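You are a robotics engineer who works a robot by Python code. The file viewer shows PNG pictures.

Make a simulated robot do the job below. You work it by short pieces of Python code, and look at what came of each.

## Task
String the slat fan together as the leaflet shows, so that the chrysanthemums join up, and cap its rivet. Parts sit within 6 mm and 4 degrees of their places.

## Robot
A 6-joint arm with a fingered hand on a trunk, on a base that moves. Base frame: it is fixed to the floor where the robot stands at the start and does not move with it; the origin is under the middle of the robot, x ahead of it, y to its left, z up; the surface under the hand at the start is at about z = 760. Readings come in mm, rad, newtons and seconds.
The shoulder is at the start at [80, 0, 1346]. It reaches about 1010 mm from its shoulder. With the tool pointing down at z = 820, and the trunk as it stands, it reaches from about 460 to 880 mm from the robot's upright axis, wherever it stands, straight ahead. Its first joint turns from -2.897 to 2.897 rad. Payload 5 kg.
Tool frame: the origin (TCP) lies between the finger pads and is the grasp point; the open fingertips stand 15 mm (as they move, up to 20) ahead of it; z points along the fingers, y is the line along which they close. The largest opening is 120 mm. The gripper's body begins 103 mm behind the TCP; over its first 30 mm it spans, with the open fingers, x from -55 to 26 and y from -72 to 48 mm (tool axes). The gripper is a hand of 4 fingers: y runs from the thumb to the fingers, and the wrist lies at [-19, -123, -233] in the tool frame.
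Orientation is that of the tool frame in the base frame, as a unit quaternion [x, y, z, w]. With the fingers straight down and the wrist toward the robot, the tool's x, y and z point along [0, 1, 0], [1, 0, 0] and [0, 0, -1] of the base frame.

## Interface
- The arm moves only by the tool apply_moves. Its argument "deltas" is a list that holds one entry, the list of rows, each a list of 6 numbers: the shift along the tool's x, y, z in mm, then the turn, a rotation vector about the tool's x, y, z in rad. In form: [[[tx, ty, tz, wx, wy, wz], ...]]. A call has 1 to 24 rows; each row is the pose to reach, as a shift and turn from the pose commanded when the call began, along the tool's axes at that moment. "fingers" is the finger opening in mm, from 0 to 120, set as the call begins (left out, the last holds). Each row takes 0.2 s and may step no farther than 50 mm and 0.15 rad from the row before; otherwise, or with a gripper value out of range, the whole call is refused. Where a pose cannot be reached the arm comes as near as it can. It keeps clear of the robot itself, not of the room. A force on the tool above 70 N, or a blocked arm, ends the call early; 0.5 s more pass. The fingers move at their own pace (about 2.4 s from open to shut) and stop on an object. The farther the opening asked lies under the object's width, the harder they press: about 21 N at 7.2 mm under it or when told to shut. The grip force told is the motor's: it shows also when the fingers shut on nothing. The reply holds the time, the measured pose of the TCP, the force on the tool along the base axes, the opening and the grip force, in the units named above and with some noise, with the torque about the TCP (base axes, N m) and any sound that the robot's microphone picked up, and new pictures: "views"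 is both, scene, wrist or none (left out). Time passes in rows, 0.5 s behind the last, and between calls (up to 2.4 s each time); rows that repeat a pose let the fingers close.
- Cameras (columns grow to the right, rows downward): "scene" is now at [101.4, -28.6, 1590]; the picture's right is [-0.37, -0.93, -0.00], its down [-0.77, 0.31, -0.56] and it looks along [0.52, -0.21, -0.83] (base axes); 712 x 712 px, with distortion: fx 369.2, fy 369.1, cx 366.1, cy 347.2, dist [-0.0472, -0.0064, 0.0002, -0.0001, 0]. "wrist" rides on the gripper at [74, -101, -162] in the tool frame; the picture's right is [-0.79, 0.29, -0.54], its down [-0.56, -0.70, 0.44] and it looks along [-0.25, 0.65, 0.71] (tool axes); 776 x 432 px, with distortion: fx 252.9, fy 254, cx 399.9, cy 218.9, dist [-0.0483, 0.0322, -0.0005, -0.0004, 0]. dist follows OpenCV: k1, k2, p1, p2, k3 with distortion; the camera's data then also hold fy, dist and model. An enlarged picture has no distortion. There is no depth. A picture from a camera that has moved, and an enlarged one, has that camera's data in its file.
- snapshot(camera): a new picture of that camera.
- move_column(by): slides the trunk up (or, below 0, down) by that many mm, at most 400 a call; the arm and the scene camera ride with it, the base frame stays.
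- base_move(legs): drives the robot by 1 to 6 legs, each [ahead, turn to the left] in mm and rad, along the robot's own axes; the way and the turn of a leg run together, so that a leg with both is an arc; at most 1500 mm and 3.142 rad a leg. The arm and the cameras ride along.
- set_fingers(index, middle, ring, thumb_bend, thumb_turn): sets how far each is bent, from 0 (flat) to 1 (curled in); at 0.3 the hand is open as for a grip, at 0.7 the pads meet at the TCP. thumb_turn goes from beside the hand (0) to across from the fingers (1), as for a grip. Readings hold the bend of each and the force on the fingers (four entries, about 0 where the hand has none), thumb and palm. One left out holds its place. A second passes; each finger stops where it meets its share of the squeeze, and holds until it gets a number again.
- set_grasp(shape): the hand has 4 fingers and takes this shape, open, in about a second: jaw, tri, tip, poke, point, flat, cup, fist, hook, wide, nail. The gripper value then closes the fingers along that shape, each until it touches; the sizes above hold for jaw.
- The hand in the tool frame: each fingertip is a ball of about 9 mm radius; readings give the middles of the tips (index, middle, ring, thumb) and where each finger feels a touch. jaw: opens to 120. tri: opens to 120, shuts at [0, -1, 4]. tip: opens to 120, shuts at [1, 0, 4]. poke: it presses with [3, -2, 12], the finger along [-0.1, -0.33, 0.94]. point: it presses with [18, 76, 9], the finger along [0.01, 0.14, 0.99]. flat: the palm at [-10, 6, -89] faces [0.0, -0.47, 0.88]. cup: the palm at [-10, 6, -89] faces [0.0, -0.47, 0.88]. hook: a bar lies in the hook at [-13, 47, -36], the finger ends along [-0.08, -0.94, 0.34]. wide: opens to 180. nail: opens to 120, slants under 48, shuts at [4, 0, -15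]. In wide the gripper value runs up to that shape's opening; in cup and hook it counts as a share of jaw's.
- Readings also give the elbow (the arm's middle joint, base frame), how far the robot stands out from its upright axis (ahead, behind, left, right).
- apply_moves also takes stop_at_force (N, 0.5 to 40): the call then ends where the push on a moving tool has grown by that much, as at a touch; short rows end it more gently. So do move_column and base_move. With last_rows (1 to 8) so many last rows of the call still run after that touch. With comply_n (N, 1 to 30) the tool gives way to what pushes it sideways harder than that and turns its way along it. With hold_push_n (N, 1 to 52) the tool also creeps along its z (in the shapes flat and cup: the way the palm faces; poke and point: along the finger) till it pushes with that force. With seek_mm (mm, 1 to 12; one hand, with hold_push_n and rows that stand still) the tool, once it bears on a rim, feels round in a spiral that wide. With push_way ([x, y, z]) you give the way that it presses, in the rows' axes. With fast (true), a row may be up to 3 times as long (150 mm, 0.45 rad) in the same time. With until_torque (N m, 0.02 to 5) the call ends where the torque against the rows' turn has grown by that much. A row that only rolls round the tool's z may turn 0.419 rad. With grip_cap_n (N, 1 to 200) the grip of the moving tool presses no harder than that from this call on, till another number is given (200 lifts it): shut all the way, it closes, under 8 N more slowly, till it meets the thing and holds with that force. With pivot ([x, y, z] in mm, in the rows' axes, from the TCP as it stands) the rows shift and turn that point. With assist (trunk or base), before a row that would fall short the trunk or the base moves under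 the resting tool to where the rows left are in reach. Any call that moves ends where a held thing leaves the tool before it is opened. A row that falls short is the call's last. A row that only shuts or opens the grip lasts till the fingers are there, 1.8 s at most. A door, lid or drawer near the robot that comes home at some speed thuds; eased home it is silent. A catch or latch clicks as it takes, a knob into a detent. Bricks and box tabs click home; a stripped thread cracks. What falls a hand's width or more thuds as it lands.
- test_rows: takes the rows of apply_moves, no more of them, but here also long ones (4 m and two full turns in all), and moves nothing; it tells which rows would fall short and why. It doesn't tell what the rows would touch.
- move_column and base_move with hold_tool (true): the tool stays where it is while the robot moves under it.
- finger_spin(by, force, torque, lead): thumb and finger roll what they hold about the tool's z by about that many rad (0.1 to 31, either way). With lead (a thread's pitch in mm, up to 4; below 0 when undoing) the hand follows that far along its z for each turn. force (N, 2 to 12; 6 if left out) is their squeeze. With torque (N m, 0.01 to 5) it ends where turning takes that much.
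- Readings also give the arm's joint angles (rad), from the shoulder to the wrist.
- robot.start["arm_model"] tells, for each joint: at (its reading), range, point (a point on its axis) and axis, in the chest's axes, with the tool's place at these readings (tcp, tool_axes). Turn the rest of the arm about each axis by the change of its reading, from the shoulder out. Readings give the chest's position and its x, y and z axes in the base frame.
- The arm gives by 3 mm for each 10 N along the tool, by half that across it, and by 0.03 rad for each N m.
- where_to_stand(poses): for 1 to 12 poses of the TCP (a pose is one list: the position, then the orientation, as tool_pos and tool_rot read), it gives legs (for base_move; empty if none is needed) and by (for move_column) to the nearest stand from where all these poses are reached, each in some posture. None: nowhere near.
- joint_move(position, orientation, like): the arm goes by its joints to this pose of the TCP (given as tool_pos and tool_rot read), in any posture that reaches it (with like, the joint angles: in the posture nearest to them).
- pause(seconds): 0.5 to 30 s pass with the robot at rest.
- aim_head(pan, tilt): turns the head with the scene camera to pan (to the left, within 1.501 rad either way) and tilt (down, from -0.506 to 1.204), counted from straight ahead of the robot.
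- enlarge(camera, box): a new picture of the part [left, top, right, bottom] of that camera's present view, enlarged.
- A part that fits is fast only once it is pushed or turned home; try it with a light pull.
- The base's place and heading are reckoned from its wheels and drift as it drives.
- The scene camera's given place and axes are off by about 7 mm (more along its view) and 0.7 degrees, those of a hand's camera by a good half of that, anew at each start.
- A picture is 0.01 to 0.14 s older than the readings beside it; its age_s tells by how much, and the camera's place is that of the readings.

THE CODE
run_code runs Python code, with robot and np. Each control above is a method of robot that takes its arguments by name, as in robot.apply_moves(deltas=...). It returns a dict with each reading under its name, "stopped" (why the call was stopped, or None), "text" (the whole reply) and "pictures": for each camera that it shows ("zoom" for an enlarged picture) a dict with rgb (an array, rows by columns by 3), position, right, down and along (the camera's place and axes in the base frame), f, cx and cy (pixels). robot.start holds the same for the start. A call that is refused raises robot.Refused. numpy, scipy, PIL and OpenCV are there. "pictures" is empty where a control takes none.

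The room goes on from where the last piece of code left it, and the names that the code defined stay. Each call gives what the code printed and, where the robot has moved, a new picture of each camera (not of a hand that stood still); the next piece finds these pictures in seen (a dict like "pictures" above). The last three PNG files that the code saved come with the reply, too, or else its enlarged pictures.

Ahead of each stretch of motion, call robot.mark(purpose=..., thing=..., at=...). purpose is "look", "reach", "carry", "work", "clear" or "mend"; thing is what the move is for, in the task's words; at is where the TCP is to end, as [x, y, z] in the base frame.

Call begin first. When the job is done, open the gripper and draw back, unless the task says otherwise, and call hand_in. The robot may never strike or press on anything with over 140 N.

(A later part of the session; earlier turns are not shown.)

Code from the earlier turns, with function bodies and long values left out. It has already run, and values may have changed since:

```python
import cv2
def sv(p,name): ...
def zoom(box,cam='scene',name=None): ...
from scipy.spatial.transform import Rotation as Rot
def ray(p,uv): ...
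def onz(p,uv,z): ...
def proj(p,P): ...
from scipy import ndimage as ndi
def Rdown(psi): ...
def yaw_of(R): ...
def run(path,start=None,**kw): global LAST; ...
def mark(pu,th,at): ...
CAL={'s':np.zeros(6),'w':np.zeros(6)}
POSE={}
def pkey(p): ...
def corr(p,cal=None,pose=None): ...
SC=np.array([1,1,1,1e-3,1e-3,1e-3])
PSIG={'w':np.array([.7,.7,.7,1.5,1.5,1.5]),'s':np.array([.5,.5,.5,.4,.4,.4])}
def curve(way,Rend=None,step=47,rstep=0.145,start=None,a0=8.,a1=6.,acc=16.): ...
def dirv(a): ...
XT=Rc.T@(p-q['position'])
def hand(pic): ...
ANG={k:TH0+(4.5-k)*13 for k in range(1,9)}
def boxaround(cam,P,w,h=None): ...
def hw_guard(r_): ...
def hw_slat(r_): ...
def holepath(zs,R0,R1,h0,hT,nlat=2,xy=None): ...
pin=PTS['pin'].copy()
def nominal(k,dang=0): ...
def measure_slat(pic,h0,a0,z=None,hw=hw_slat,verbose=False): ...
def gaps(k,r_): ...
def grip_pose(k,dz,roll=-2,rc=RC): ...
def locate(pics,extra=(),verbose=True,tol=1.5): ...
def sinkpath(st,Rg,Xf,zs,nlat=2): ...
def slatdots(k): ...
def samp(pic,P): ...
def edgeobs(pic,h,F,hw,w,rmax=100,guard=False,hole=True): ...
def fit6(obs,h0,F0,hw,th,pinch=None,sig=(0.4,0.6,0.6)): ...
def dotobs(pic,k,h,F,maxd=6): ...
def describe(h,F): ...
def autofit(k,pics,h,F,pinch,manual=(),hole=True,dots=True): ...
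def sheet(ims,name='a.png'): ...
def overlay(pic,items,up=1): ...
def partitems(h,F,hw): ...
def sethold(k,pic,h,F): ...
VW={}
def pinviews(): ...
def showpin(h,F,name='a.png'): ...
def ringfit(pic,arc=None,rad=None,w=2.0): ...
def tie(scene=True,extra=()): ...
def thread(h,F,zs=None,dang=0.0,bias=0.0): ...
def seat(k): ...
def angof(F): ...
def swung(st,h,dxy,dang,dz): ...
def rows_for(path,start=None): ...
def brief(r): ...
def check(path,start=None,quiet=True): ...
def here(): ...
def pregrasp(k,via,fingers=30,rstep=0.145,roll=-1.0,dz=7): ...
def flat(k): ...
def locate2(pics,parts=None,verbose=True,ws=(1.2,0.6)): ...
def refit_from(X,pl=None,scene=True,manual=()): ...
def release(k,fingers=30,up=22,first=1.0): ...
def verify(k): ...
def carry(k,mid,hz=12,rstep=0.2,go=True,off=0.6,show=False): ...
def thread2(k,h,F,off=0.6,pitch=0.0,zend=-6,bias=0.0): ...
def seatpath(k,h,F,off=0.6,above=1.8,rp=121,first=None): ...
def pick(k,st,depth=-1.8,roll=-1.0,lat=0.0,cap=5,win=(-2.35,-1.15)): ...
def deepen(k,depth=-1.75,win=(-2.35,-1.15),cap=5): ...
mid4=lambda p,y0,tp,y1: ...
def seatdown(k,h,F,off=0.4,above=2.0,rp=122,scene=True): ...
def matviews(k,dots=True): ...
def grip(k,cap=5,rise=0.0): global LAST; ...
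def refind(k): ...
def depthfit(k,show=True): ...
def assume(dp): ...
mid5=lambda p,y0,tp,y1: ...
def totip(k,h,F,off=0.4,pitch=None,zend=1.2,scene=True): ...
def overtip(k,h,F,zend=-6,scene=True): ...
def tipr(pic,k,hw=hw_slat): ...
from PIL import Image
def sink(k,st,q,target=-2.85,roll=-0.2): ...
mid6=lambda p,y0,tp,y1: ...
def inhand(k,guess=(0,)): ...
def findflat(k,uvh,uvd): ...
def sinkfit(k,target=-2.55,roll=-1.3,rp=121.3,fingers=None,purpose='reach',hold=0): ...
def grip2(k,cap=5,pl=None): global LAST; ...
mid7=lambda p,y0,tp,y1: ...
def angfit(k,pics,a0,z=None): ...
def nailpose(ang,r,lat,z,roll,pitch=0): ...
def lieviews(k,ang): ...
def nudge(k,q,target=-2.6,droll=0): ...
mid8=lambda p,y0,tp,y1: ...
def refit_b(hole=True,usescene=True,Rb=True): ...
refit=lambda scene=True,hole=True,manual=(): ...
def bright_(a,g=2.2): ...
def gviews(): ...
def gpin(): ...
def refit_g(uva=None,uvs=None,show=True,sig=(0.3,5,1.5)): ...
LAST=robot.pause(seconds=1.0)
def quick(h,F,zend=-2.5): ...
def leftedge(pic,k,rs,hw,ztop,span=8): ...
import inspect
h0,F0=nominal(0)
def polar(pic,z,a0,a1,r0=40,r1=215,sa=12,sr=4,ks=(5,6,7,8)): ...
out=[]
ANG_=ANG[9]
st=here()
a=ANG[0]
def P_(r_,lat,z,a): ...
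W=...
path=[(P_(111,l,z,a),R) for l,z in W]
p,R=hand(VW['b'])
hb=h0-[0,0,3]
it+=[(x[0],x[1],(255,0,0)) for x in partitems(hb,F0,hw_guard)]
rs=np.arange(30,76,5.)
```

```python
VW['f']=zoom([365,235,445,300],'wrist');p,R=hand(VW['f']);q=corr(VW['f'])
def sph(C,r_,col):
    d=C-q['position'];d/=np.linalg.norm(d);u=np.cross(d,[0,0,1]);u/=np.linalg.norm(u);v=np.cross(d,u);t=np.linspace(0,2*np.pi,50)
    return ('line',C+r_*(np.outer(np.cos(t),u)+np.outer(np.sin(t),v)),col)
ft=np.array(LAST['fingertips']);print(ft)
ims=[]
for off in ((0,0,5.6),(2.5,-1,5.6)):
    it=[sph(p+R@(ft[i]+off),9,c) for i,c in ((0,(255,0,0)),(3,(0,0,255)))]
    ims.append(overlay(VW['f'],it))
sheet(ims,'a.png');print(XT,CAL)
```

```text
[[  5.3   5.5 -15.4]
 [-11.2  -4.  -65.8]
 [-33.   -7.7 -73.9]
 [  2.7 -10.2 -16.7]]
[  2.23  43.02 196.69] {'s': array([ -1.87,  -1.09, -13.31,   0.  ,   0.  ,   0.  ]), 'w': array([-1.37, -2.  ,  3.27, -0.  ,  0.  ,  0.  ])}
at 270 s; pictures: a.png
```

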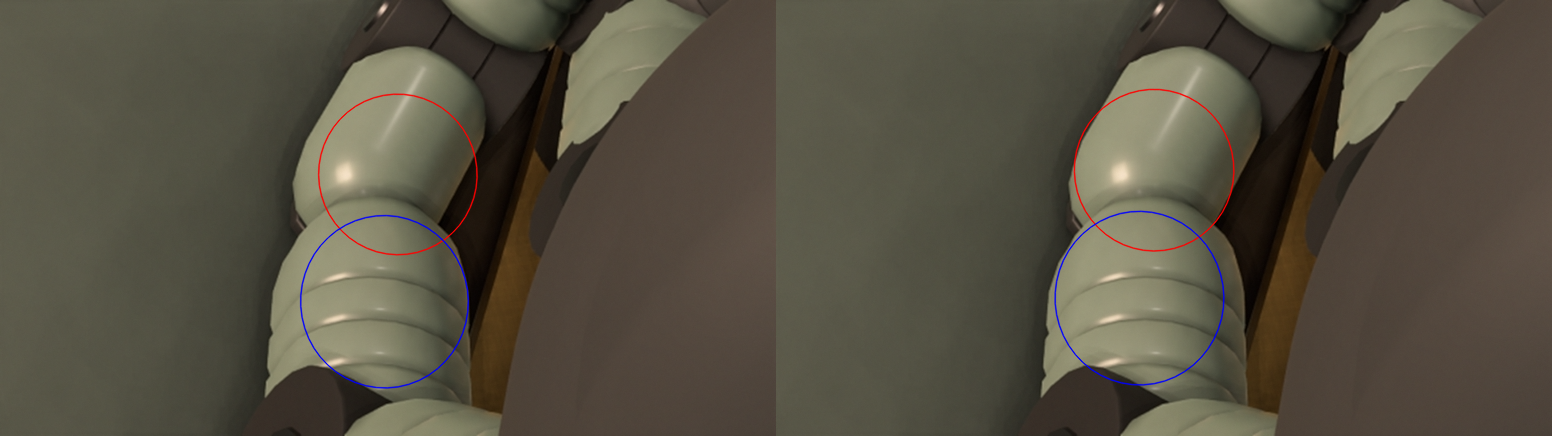

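```python
st=here();p,R=st
def Rw(yaw,roll=-1.3): return Rdown(yaw)@Rot.from_rotvec([-np.radians(roll),0,0]).as_matrix()
for dy in (0,15,25):
    T=P_(166,6,806,-53.7);yw=-53.7+dy
    p1=p+3*dirv(ANG[0]+90)+[0,0,1.0];p2=p1+2*dirv(ANG[0]+90)+[0,0,8]
    path=[(p1,R),(p2,R)]+curve([tuple(P_(114,16,803,ANG[0]))+(25,),tuple(P_(140,0,818,-10))+(-5+dy*0.4,),tuple(P_(164,6,816,-51))+(yw+4,),tuple(T)+(yw,)],Rw(yw),start=(p2,R),a0=16)
    ext=[(P_(166,6,796,a_),Rw(a_+dy)) for a_ in (-55,-60,-65,-70,-75)]
    check(path+ext)
    r=robot.test_rows(deltas=[rows_for(path+ext[-2:],st)]);print(dy,r['text'][:400])
```

```text
20 rows; min margins [113.16   0.05 952.75] [ 0 19 19]
0 every row is in reach
fingertips at the last pose, as now bent (base frame): [[671.0, -125.0, 809.0], [653.0, -122.0, 859.0], [631.0, -125.0, 868.0], [665.0, -112.0, 811.0]]
18 rows; min margins [113.16   0.17 936.79] [ 0 17 17]
15 every row is in reach
fingertips at the last pose, as now bent (base frame): [[672.0, -123.0, 809.0], [653.0, -125.0, 859.0], [633.0, -133.0, 868.0], [662.0, -112.0, 811.0]]
17 rows; min margins [113.16   0.25 928.06] [ 0 16 16]
25 every row is in reach
fingertips at the last pose, as now bent (base frame): [[672.0, -122.0, 809.0], [654.0, -126.0, 859.0], [635.0, -138.0, 868.0], [661.0, -113.0, 811.0]]
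at 270 s; pictures: scene, wrist
```

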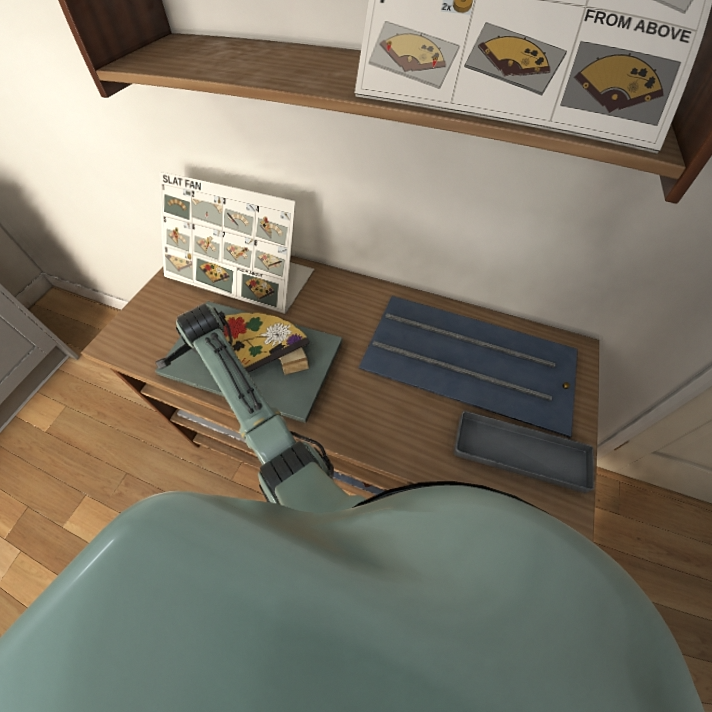

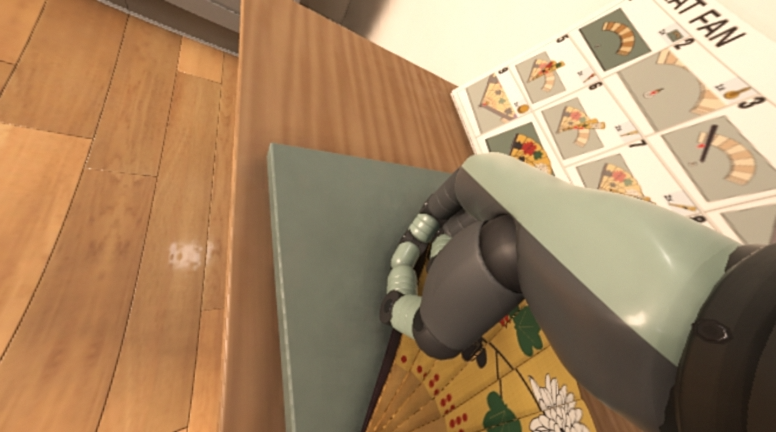

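```python
st=here();p,R=st
T=P_(166,6.5,805,-53.7);yw=-54
p1=p+3*dirv(ANG[0]+90)+[0,0,1.5];p2=p1+2*dirv(ANG[0]+90)+[0,0,9]
path=[(p1,R),(p2,R)]+curve([tuple(P_(114,16,804,ANG[0]))+(24,),tuple(P_(140,0,820,-10))+(-8,),tuple(P_(164,6.5,816,-51))+(yw+4,),tuple(T)+(yw,)],Rw(yw),start=(p2,R),a0=16)
check(path)
mark('mend','slats 7 and 8',T);run(path,start=st)
VW['a']=zoom(boxaround('wrist',pin+[0,0,-8],125,70),'wrist','a.png')
VW['b']=zoom([290,200,530,432],'wrist','b.png');p,R=hand(VW['b']);print(p,(p-pin)@dirv(-53.7),(p-pin)@dirv(36.3))
VW['s']=zoom(boxaround('scene',pin+80*dirv(-20),150),'scene','c.png')
```

```text
15 rows; min margins [113.38   0.28 960.41] [ 0 14  0]
t 273.2 pos [717.9, -93.0, 802.2] yaw -53.9 F [0.2, -0.3, 0.2] w 0.0 ff [0.0, 0.0] chest 1295.4 q6 -1.719 []
[717.87 -93.85 805.3 ] 167.38827051355005 5.859271802977538
at 273 s; pictures: scene, wrist, a.png, b.png, c.png
```

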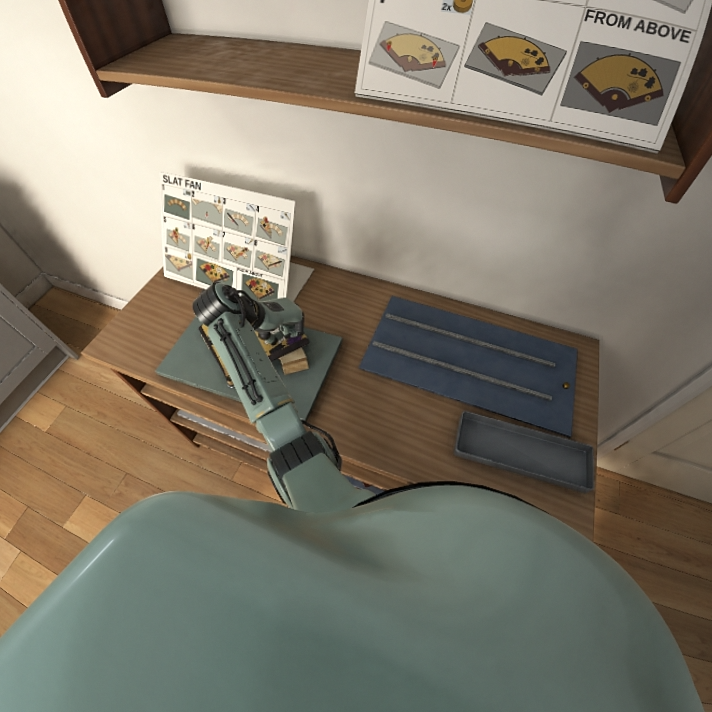

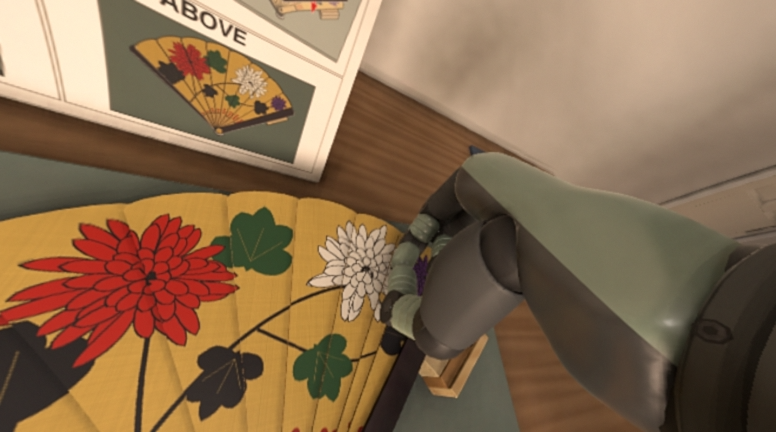

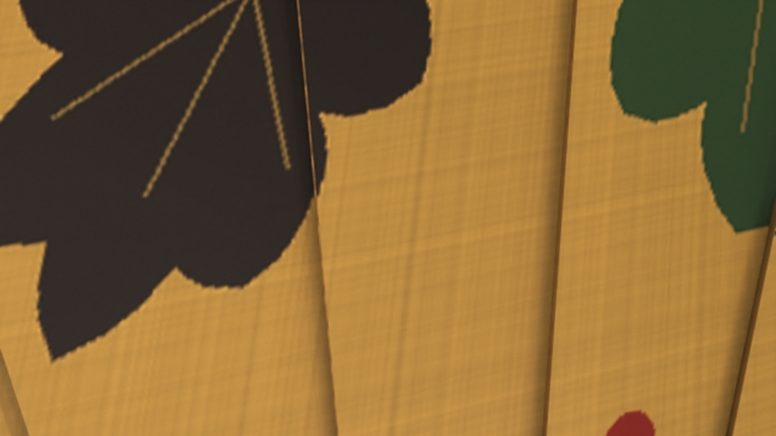

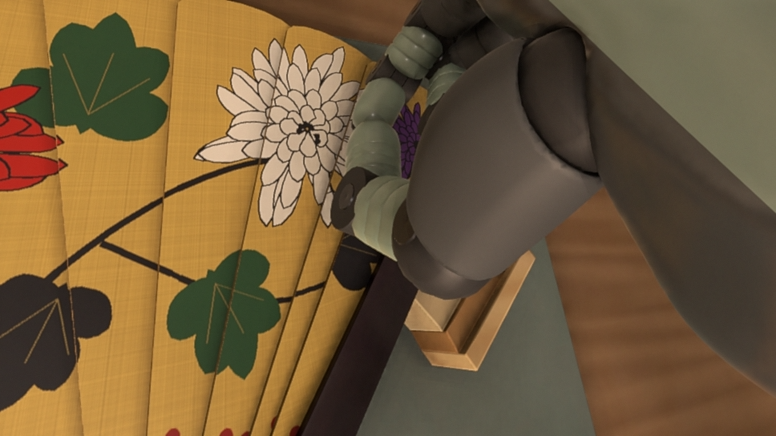

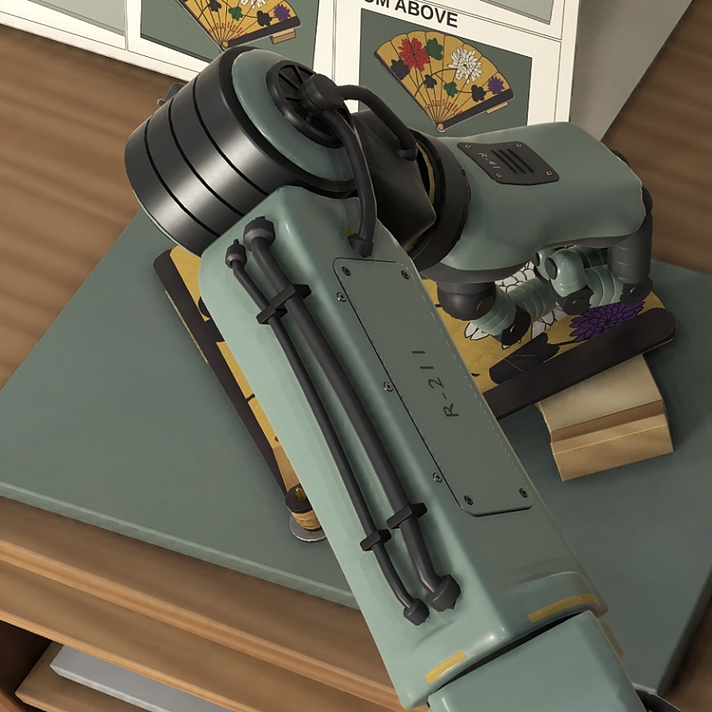

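```python
VW['s']=zoom(boxaround('scene',h0+105*F0[:,0],100));print('guard0',leftedge(VW['s'],0,np.array([40,70,100,130,160,190.]),hw_guard,seat(0)))
VW['t']=zoom(boxaround('scene',p+[0,0,5],45));VW['h']=zoom(boxaround('scene',pin,30))
VW['f']=zoom([350,225,450,345],'wrist');p,R=hand(VW['f']);ft=np.array(LAST['fingertips']);print(ft)
def edge_(a_,z): return ('line',np.array([P_(60,0,z,a_),P_(205,0,z,a_)]))
its=[edge_(-53.7,seat(8)),edge_(-49.1,seat(7)),edge_(-37.9,seat(6))]
ims=[]
for key in ('t','f'):
    q=corr(VW[key]);it=[sph(p+R@(ft[i]+(0,0,5.6)),9,c) for i,c in ((0,(255,0,0)),(3,(0,0,255)))]
    ims.append(overlay(VW[key],it+its))
sv({'rgb':bright_(ims[0]) if False else ims[0]},'a.png');sv({'rgb':ims[1]},'b.png');sv(VW['h'],'c.png')
```

```text
guard0 [-1.   -0.9  -0.85  0.4   0.5  -0.35]
[[  5.3   5.5 -15.4]
 [-11.2  -4.  -65.8]
 [-33.   -7.7 -73.9]
 [  2.7 -10.2 -16.7]]
at 273 s; pictures: a.png, b.png, c.png
```

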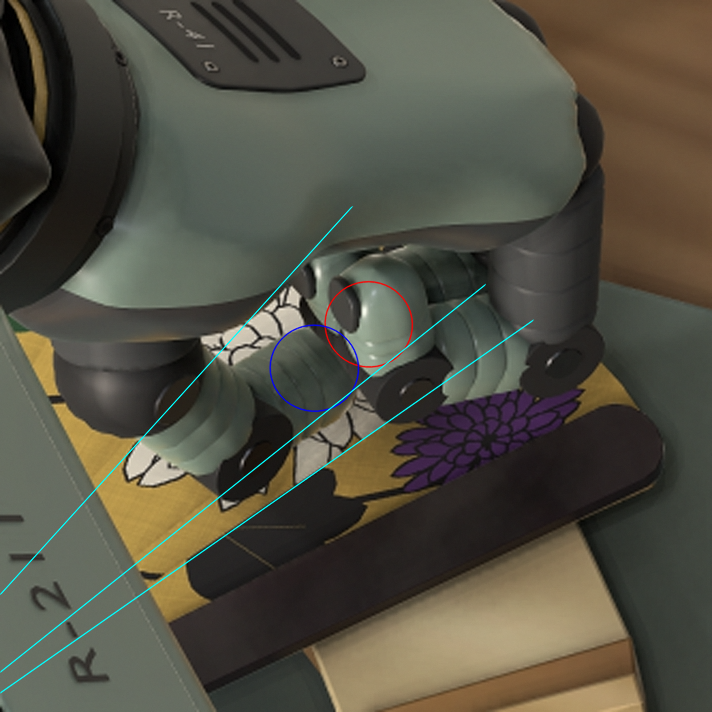

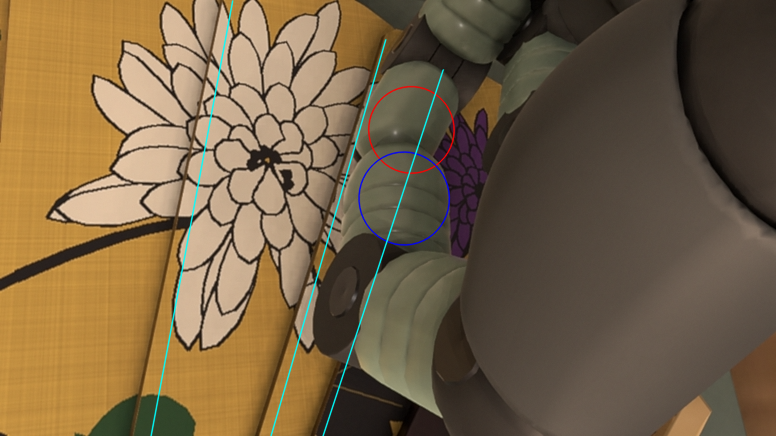

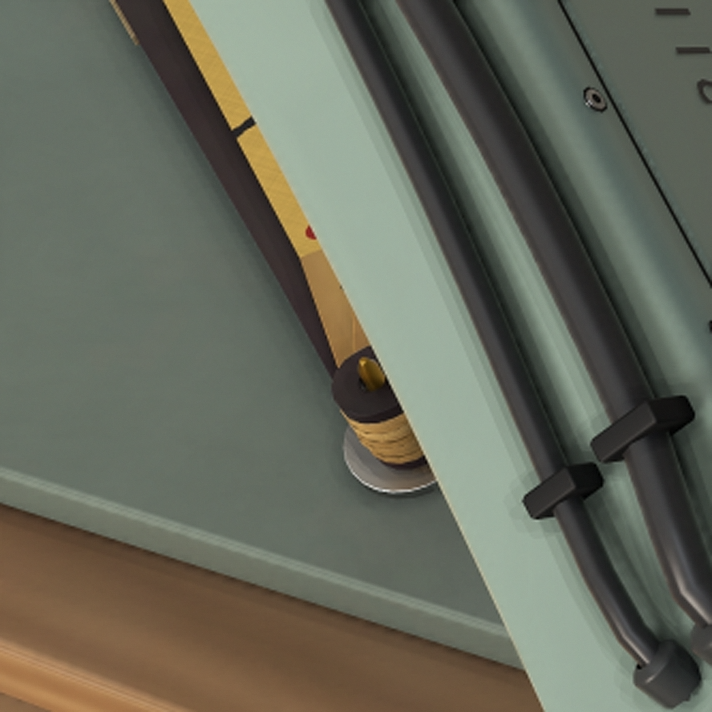

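```python
VW['t']=zoom(boxaround('scene',p+[0,0,8],36));VW['f']=zoom([365,225,435,335],'wrist')
def grid(pic,g=1.5):
    im=np.clip(255*(pic['rgb']/255.)**(1/g),0,255).astype(np.uint8).copy()
    for x in range(0,im.shape[1],50): cv2.line(im,(x,0),(x,8),(255,255,0),1);cv2.putText(im,str(x),(x+1,20),0,0.35,(255,255,0),1)
    for y in range(0,im.shape[0],50): cv2.line(im,(0,y),(8,y),(255,255,0),1);cv2.putText(im,str(y),(10,y+4),0,0.35,(255,255,0),1)
    return im
sv({'rgb':grid(VW['t'])},'a.png');sv({'rgb':grid(VW['f'])},'b.png')
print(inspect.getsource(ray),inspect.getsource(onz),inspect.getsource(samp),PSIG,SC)
```

```text
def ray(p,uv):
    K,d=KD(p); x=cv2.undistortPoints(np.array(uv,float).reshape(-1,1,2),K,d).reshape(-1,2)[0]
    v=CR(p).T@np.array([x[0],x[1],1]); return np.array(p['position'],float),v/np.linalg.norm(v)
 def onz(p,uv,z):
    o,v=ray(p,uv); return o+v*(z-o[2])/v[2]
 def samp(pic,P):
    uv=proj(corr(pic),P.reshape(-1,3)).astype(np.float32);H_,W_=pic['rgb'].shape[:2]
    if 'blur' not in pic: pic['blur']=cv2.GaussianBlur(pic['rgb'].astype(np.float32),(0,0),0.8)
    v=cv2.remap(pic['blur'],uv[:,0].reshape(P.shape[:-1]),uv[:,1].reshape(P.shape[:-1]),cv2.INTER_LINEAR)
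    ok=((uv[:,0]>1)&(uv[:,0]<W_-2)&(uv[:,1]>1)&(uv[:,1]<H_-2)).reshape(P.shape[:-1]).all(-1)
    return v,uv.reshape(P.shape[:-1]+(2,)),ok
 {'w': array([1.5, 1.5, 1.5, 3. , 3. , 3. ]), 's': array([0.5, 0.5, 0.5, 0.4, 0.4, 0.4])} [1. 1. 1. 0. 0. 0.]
at 273 s; pictures: a.png, b.png
```

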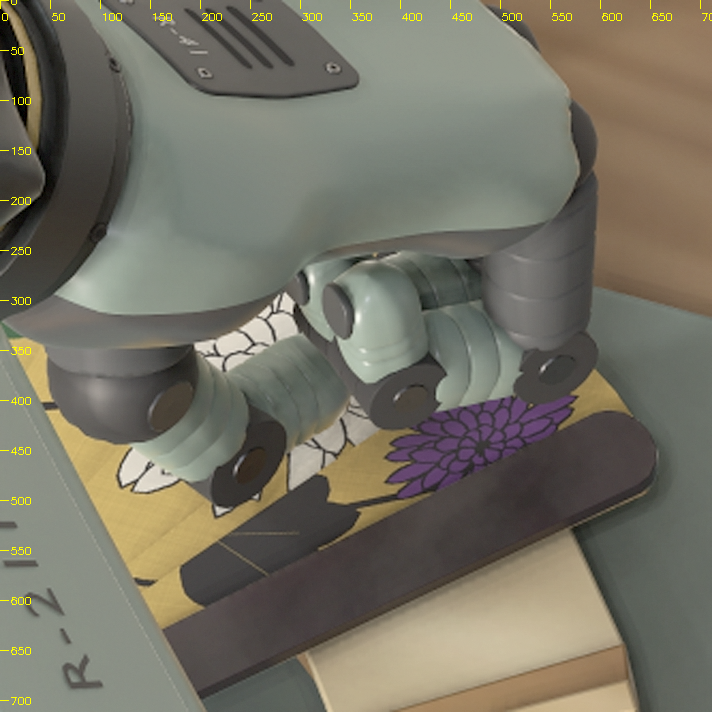

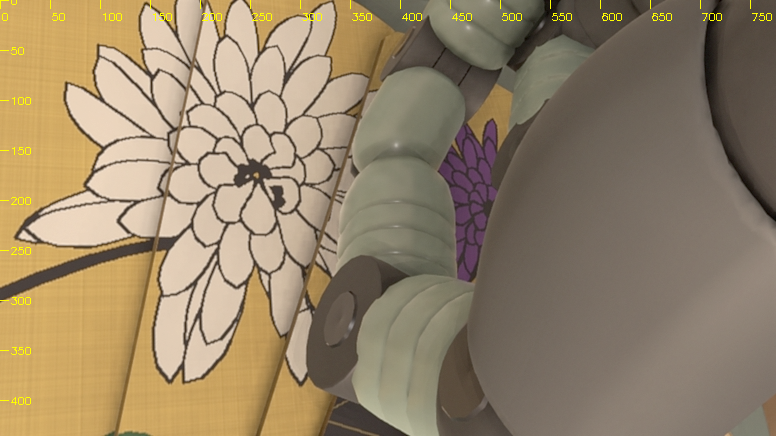

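```python
import os,glob
print(sorted(glob.glob('*1137*')),os.getcwd())
REF=zoom(boxaround('scene',pin+120*dirv(-55)+[0,0,-10],100));REF=dict(REF)
fn=glob.glob('**/1137_zoom.png',recursive=True)+glob.glob('/tmp/**/1137_zoom.png',recursive=True);print(fn)
if fn: REF['rgb']=np.array(Image.open(fn[0]).convert('RGB'));REF.pop('blur',None)
sv(REF,'a.png')
```

```text
[] /workdir/runs/start0
['pics/1137_zoom.png']
at 273 s; pictures: a.png
```

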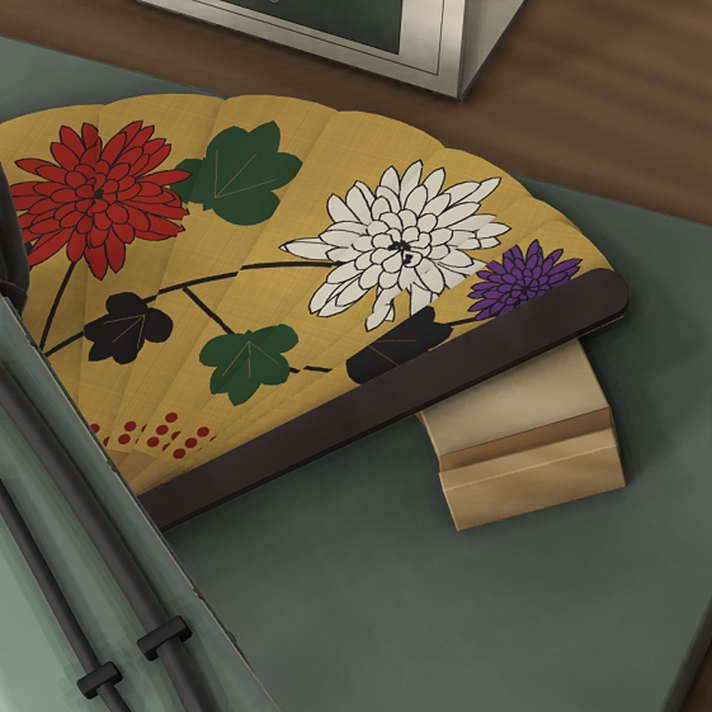

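```python
print(pkey(REF) in POSE)
def patch(pic,C,half,s=0.25):
    g=np.arange(-half,half+1e-6,s);P=C+np.stack(list(np.meshgrid(g,g))+[np.zeros((len(g),len(g)))],2);v,uv,ok=samp(pic,P);return v.astype(np.float32),ok.all()
FEAT=[(2,150),(2,170),(2,130),(3,150),(3,170),(3,90),(3,105),(4,160),(4,180),(4,90),(4,110),(5,140),(5,130),(5,85),(5,160),(5,175),(6,160),(6,140),(6,180),(6,120),(6,85),(6,100)]
def tiefan(pics,verbose=True,feat=FEAT):
    for it in range(2):
        ex=[]
        for k,r_ in feat:
            C=P_(r_,0,seat(k),ANG[k]+1.0);hf=min(9,r_*0.085)
            a,ok=patch(REF,C,hf)
            if a.std((0,1)).max()<12: continue
            for pp in pics:
                b,ok=patch(pp,C,hf+(5 if it==0 else 2))
                if not ok: continue
                m=cv2.matchTemplate(b,a,cv2.TM_CCOEFF_NORMED);_,mx,_,l=cv2.minMaxLoc(m)
                if mx>0.8:
                    d=(np.array(l)-(np.array(m.shape[::-1])-1)/2)*0.25
                    ex.append((pp,C,proj(corr(pp),C+[d[0],d[1],0])[0],0.8));break
        if len(ex)>=3: locate(pics,ex,verbose=verbose and it==1)
    return len(ex)
VW['b']=zoom([180,190,440,432],'wrist');VW['c']=zoom([20,190,280,432],'wrist')
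print(tiefan([VW['b'],VW['c']]));p,R=hand(VW['b']);print(p,(p-pin)@dirv(-53.7),(p-pin)@dirv(36.3),yaw_of(R))
def tl(pic,uv):
    o,v=ray(corr(pic),uv);return R.T@(o-p),R.T@v
o1,v1=tl(VW['t'],(249,465));o2,v2=tl(VW['f'],(340,320))
t=np.linalg.solve(np.array([v1[1:],-v2[1:]]).T,(o2-o1)[1:]);print(o1+t[0]*v1,o2+t[1]*v2)
for z_ in (-9,-12,-15):
    o,v=tl(VW['f'],(406,43));print('index dip left',o+v*(z_-o[2])/v[2],'thumb L',o2+v2*(z_-o2[2])/v2[2],'thumb R',o1+v1*(z_-o1[2])/v1[2])
```

```text
False
w n 21 corr [ 0.17  1.89  0.88 -1.65 -1.28 -1.71] rms 0.58
21
[716.1  -93.84 803.75] 166.3287032670969 4.435488104851831 -53.827403273895975
[  3.81 -27.55   2.18] [  2.21 -27.55   2.18]
index dip left [13.42 25.43 -9.  ] thumb L [  7.39 -32.56  -9.  ] thumb R [ -4.18 -30.9   -9.  ]
index dip left [ 14.68  22.92 -12.  ] thumb L [  8.78 -33.9  -12.  ] thumb R [ -6.33 -31.8  -12.  ]
index dip left [ 15.95  20.41 -15.  ] thumb L [ 10.16 -35.24 -15.  ] thumb R [ -8.47 -32.69 -15.  ]
at 273 s; pictures: 1172_zoom.png, 1173_zoom.png
```

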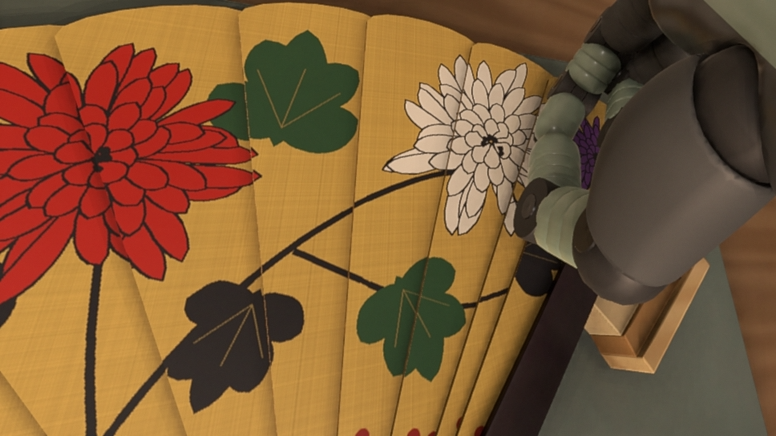

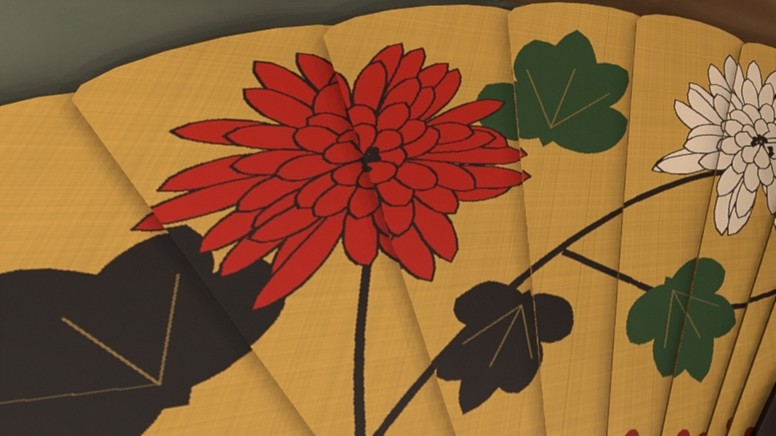

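```python
st=hand(VW['b']);p,R=st;yw=-54.5
W=[(163,4.8,802,-2.5),(160.5,5,799.6,-4.2),(159.5,5,797.8,-5),(159.5,5,796.8,-5),(159.5,5,796,-5),(159.5,5,795.3,-5),(159.5,5,794.6,-5),(159.5,5,793.9,-5),(159.5,5,793.2,-5)]
path=[(P_(r_,l,z,-53.7),Rw(yw,ro)) for r_,l,z,ro in W]
mark('mend','slats 7 and 8',path[-3][0]);r=run(path,start=st,stop_at_force=1.3)
def lookfan(a=-53.7):
    VW['b']=zoom([180,190,440,432],'wrist');VW['c']=zoom([20,190,280,432],'wrist')
    n=tiefan([VW['b'],VW['c']]);p,R=hand(VW['b']);d=p-pin;print('hand',p,'r %.1f lat %.1f ang %.2f yaw %.1f'%(d@dirv(a),d@dirv(a+90),np.degrees(np.arctan2(d[1],d[0])),yaw_of(R)))
    return p,R
p,R=lookfan()
VW['t']=zoom(boxaround('scene',p+[0,0,8],50));VW['f']=zoom([330,215,450,375],'wrist')
sv({'rgb':grid(VW['t'])},'a.png');sv({'rgb':grid(VW['f'])},'b.png');print(LAST['finger forces'],[l for l in LAST['text'].split('\n') if 'touch' in l])
```

```text
t 275.1 pos [715.3, -85.5, 796.5] yaw -54.2 F [-0.4, 1.0, 1.1] w 0.0 ff [0.2, 0.0] chest 1295.4 q6 -1.737 ["stopped in row 7: the force on the tool changed by as much as was asked; the commanded pose now lies on the row's line, as far along as the tool got"]
w n 19 corr [ 1.04 -0.25  0.36 -0.62  0.37  1.95] rms 1.13
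hand [712.27 -88.23 796.51] r 159.5 lat 4.7 ang -52.02 yaw -54.4
[0.2, 0.1, 0.1, 0.1, 0.0, 0.1] []
at 275 s; pictures: scene, wrist, a.png, b.png
```

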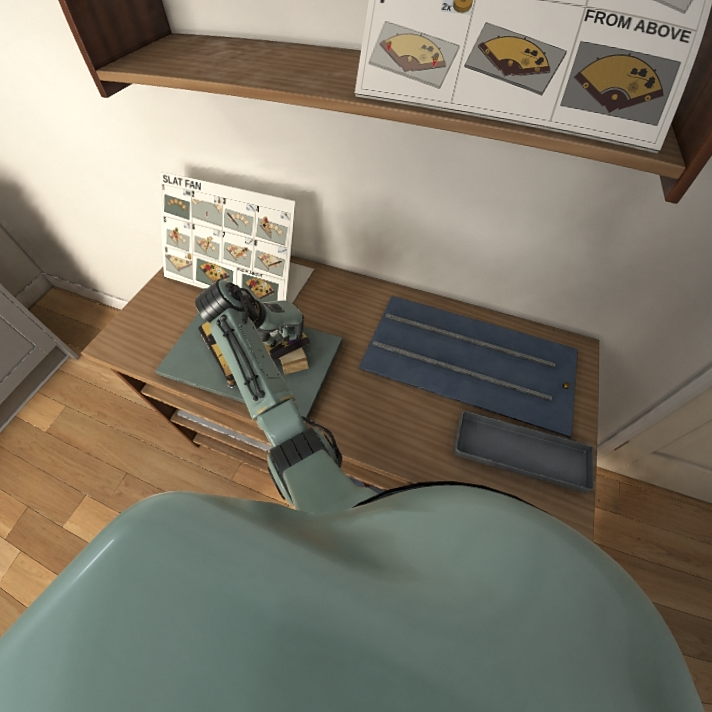

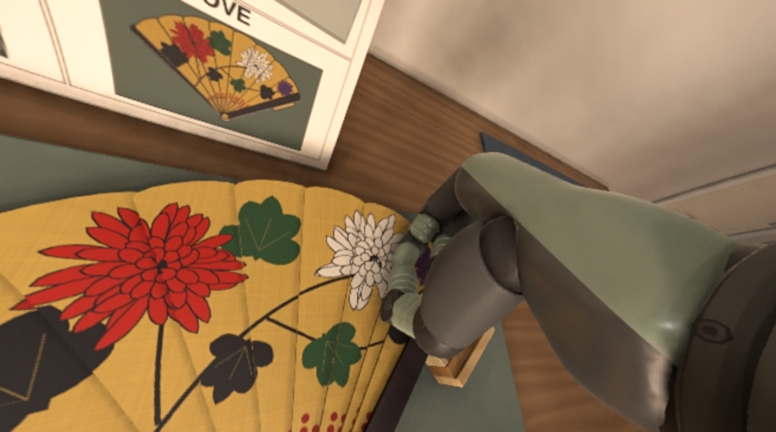

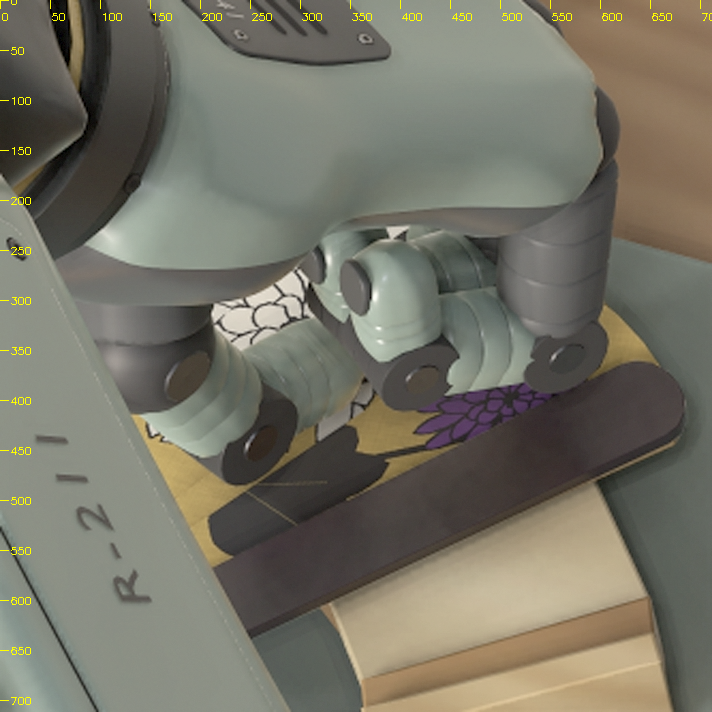

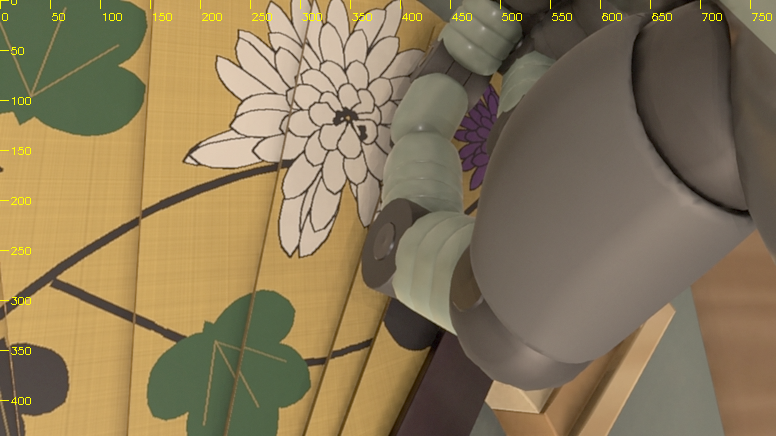

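```python
st=(p,R);inc=np.array([0.35,0.6,0.8,1.0,1.0,1.0,1.0,1.0,1.0,0.9,0.7,0.55,0.4,0.3,0.3]);cs=np.cumsum(inc)
path=[(P_(159.5,0,p[2]-0.1,-52.02-c),Rw(-54.4-0.55*c,-5)) for c in cs]
check(path);mark('mend','slats 7 and 8',path[-1][0]);r=run(path,start=st,hold_push_n=1.5,stop_at_force=4.5)
p,R=lookfan(-64.15)
VW['t']=zoom(boxaround('scene',p+[0,0,8],70));VW['f']=zoom([260,200,500,432],'wrist')
sv({'rgb':grid(VW['t'])},'a.png');sv({'rgb':grid(VW['f'])},'b.png');print(LAST['finger forces'])
```

```text
15 rows; min margins [121.3    0.18 953.88] [ 0 14 14]
t 278.5 pos [689.5, -101.4, 795.7] yaw -60.5 F [-0.1, 1.4, 1.8] w 0.0 ff [0.1, 0.0] chest 1295.4 q6 -1.822 []
w n 21 corr [-0.02  0.65  1.7   0.52 -1.85  1.31] rms 1.52
hand [ 686.76 -104.29  795.97] r 159.4 lat 3.6 ang -62.87 yaw -60.6
[0.1, 0.0, 0.0, 0.0, 0.0, 0.1]
at 278 s; pictures: scene, wrist, a.png, b.png
```

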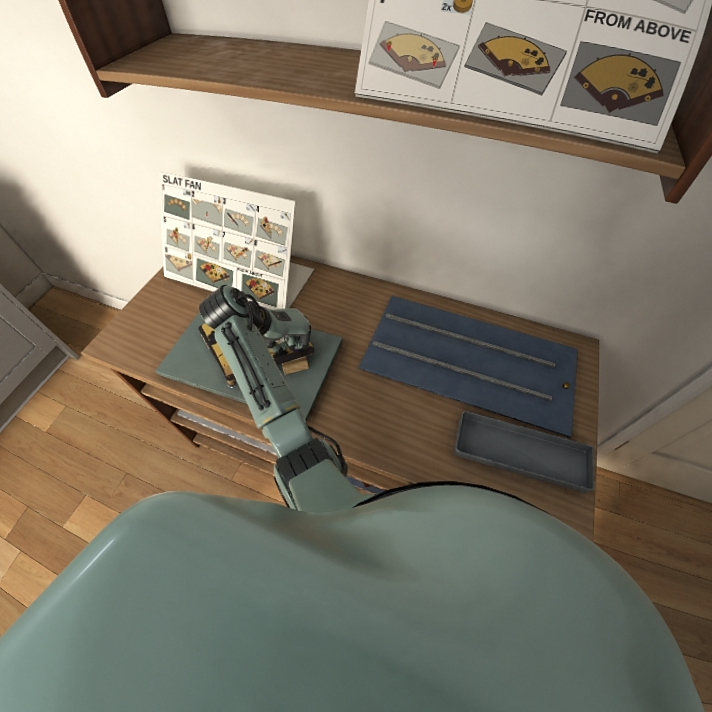

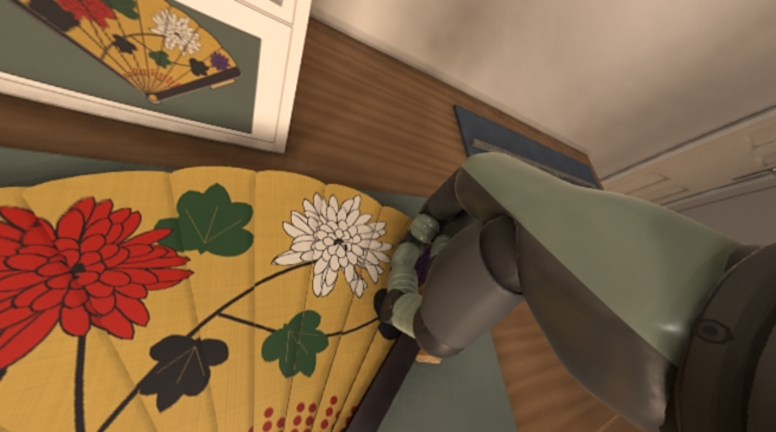

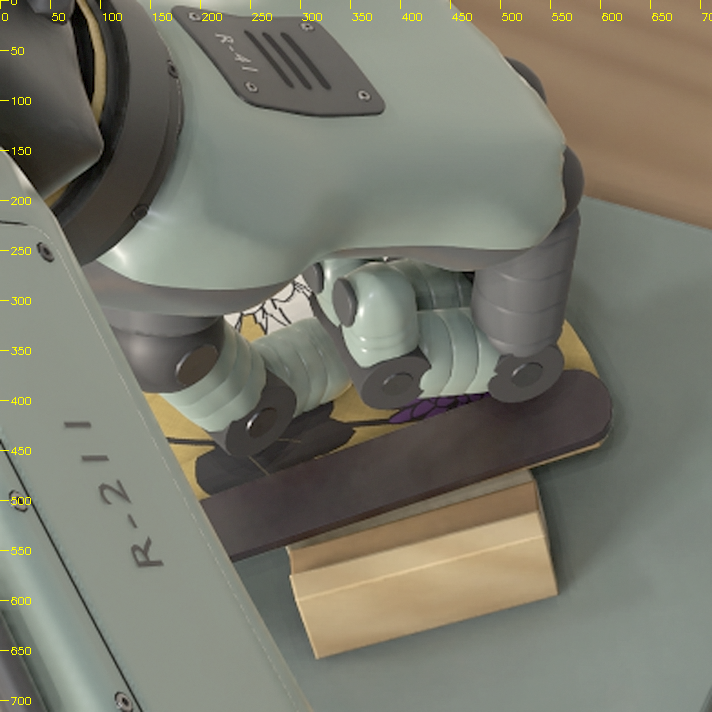

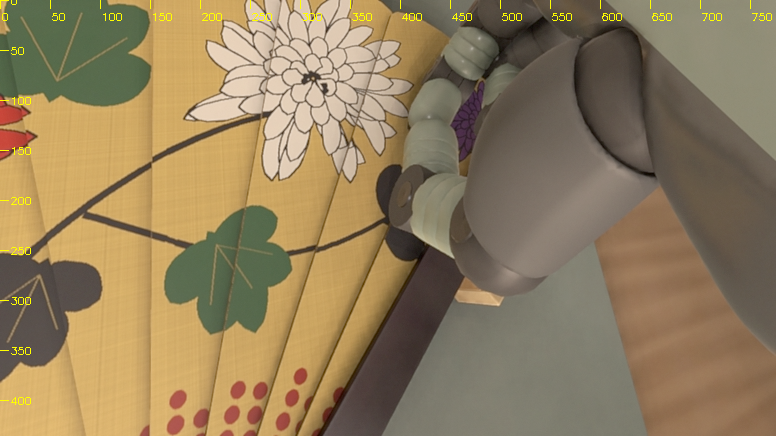

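```python
FEAT=[f for f in FEAT if f[0]<=5]
tiefan.__defaults__=(True,FEAT)
p,R=lookfan(-64.15)
sv({'rgb':polar(VW['f'],seat(8),-20,-95,ks=(5,6,7,8,9))},'a.png')
sv({'rgb':polar(VW['t'],seat(9),-20,-95,ks=(8,9))},'b.png')
```

```text
w n 15 corr [ 0.05  0.24  1.22  0.89 -0.55 -1.34] rms 0.42
hand [ 686.91 -104.46  796.75] r 159.6 lat 3.6 ang -62.84 yaw -60.6
at 278 s; pictures: a.png, b.png
```

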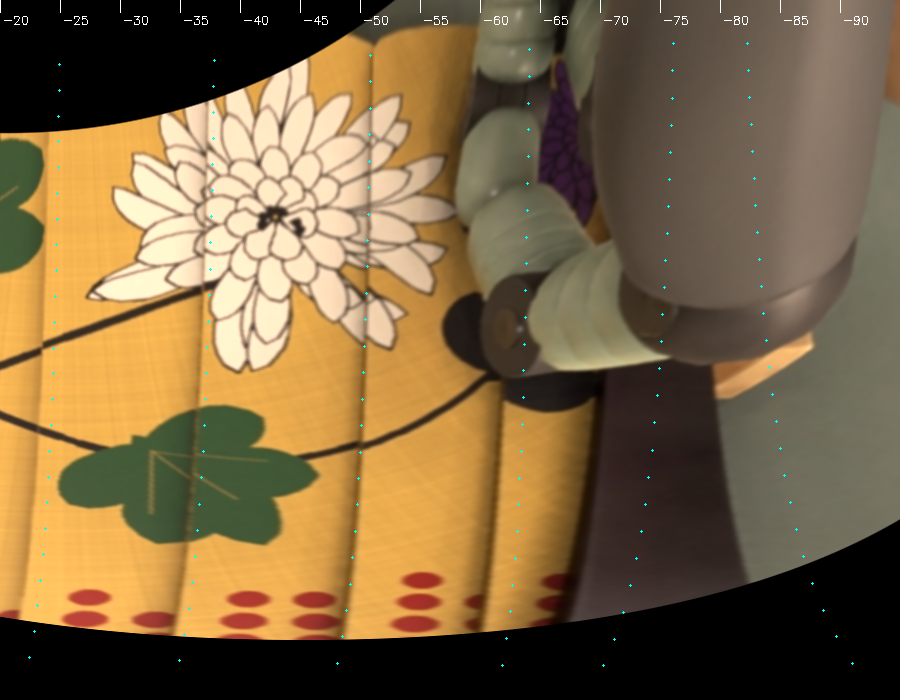

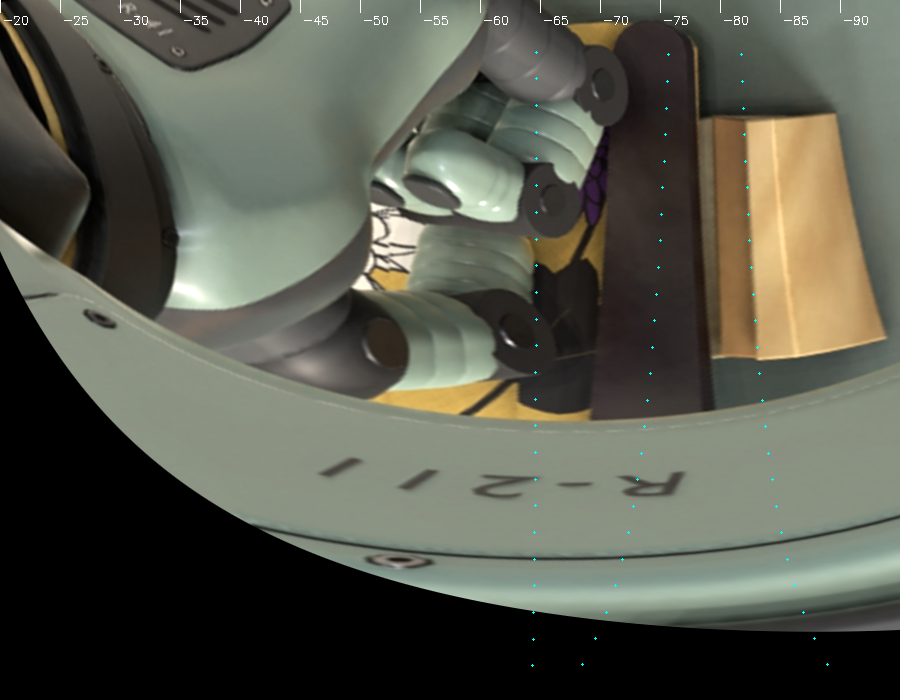

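```python
st=(p,R);cs=np.cumsum([0.3,0.4,0.4,0.3,0.25,0.2,0.2,0.2])
path=[(P_(159.6,0,p[2],-62.84-c),Rw(-60.6-0.5*c,-5)) for c in cs]
mark('mend','slat 8',path[-1][0]);r=run(path,start=st,hold_push_n=1.5,stop_at_force=3)
p,R=lookfan(-64.15)
VW['t']=zoom(boxaround('scene',p+[0,0,8],70));VW['f']=zoom([260,200,500,432],'wrist')
sv({'rgb':polar(VW['f'],seat(8),-20,-95,ks=(5,6,7,8,9))},'a.png')
sv({'rgb':polar(VW['t'],seat(9),-20,-95,ks=(8,9))},'b.png')
```

```text
t 280.6 pos [686.1, -104.0, 795.0] yaw -61.4 F [0.0, 0.0, 1.6] w 0.0 ff [0.0, 0.0] chest 1295.4 q6 -1.836 ["stopped in row 8: the force on the tool changed by as much as was asked; the commanded pose now lies on the row's line, as far along as the tool got"]
w n 14 corr [ 1.18  1.47  1.84  0.09  1.86 -0.74] rms 0.52
hand [ 683.06 -106.63  797.01] r 159.9 lat -0.8 ang -64.43 yaw -61.5
at 281 s; pictures: scene, wrist, a.png, b.png
```

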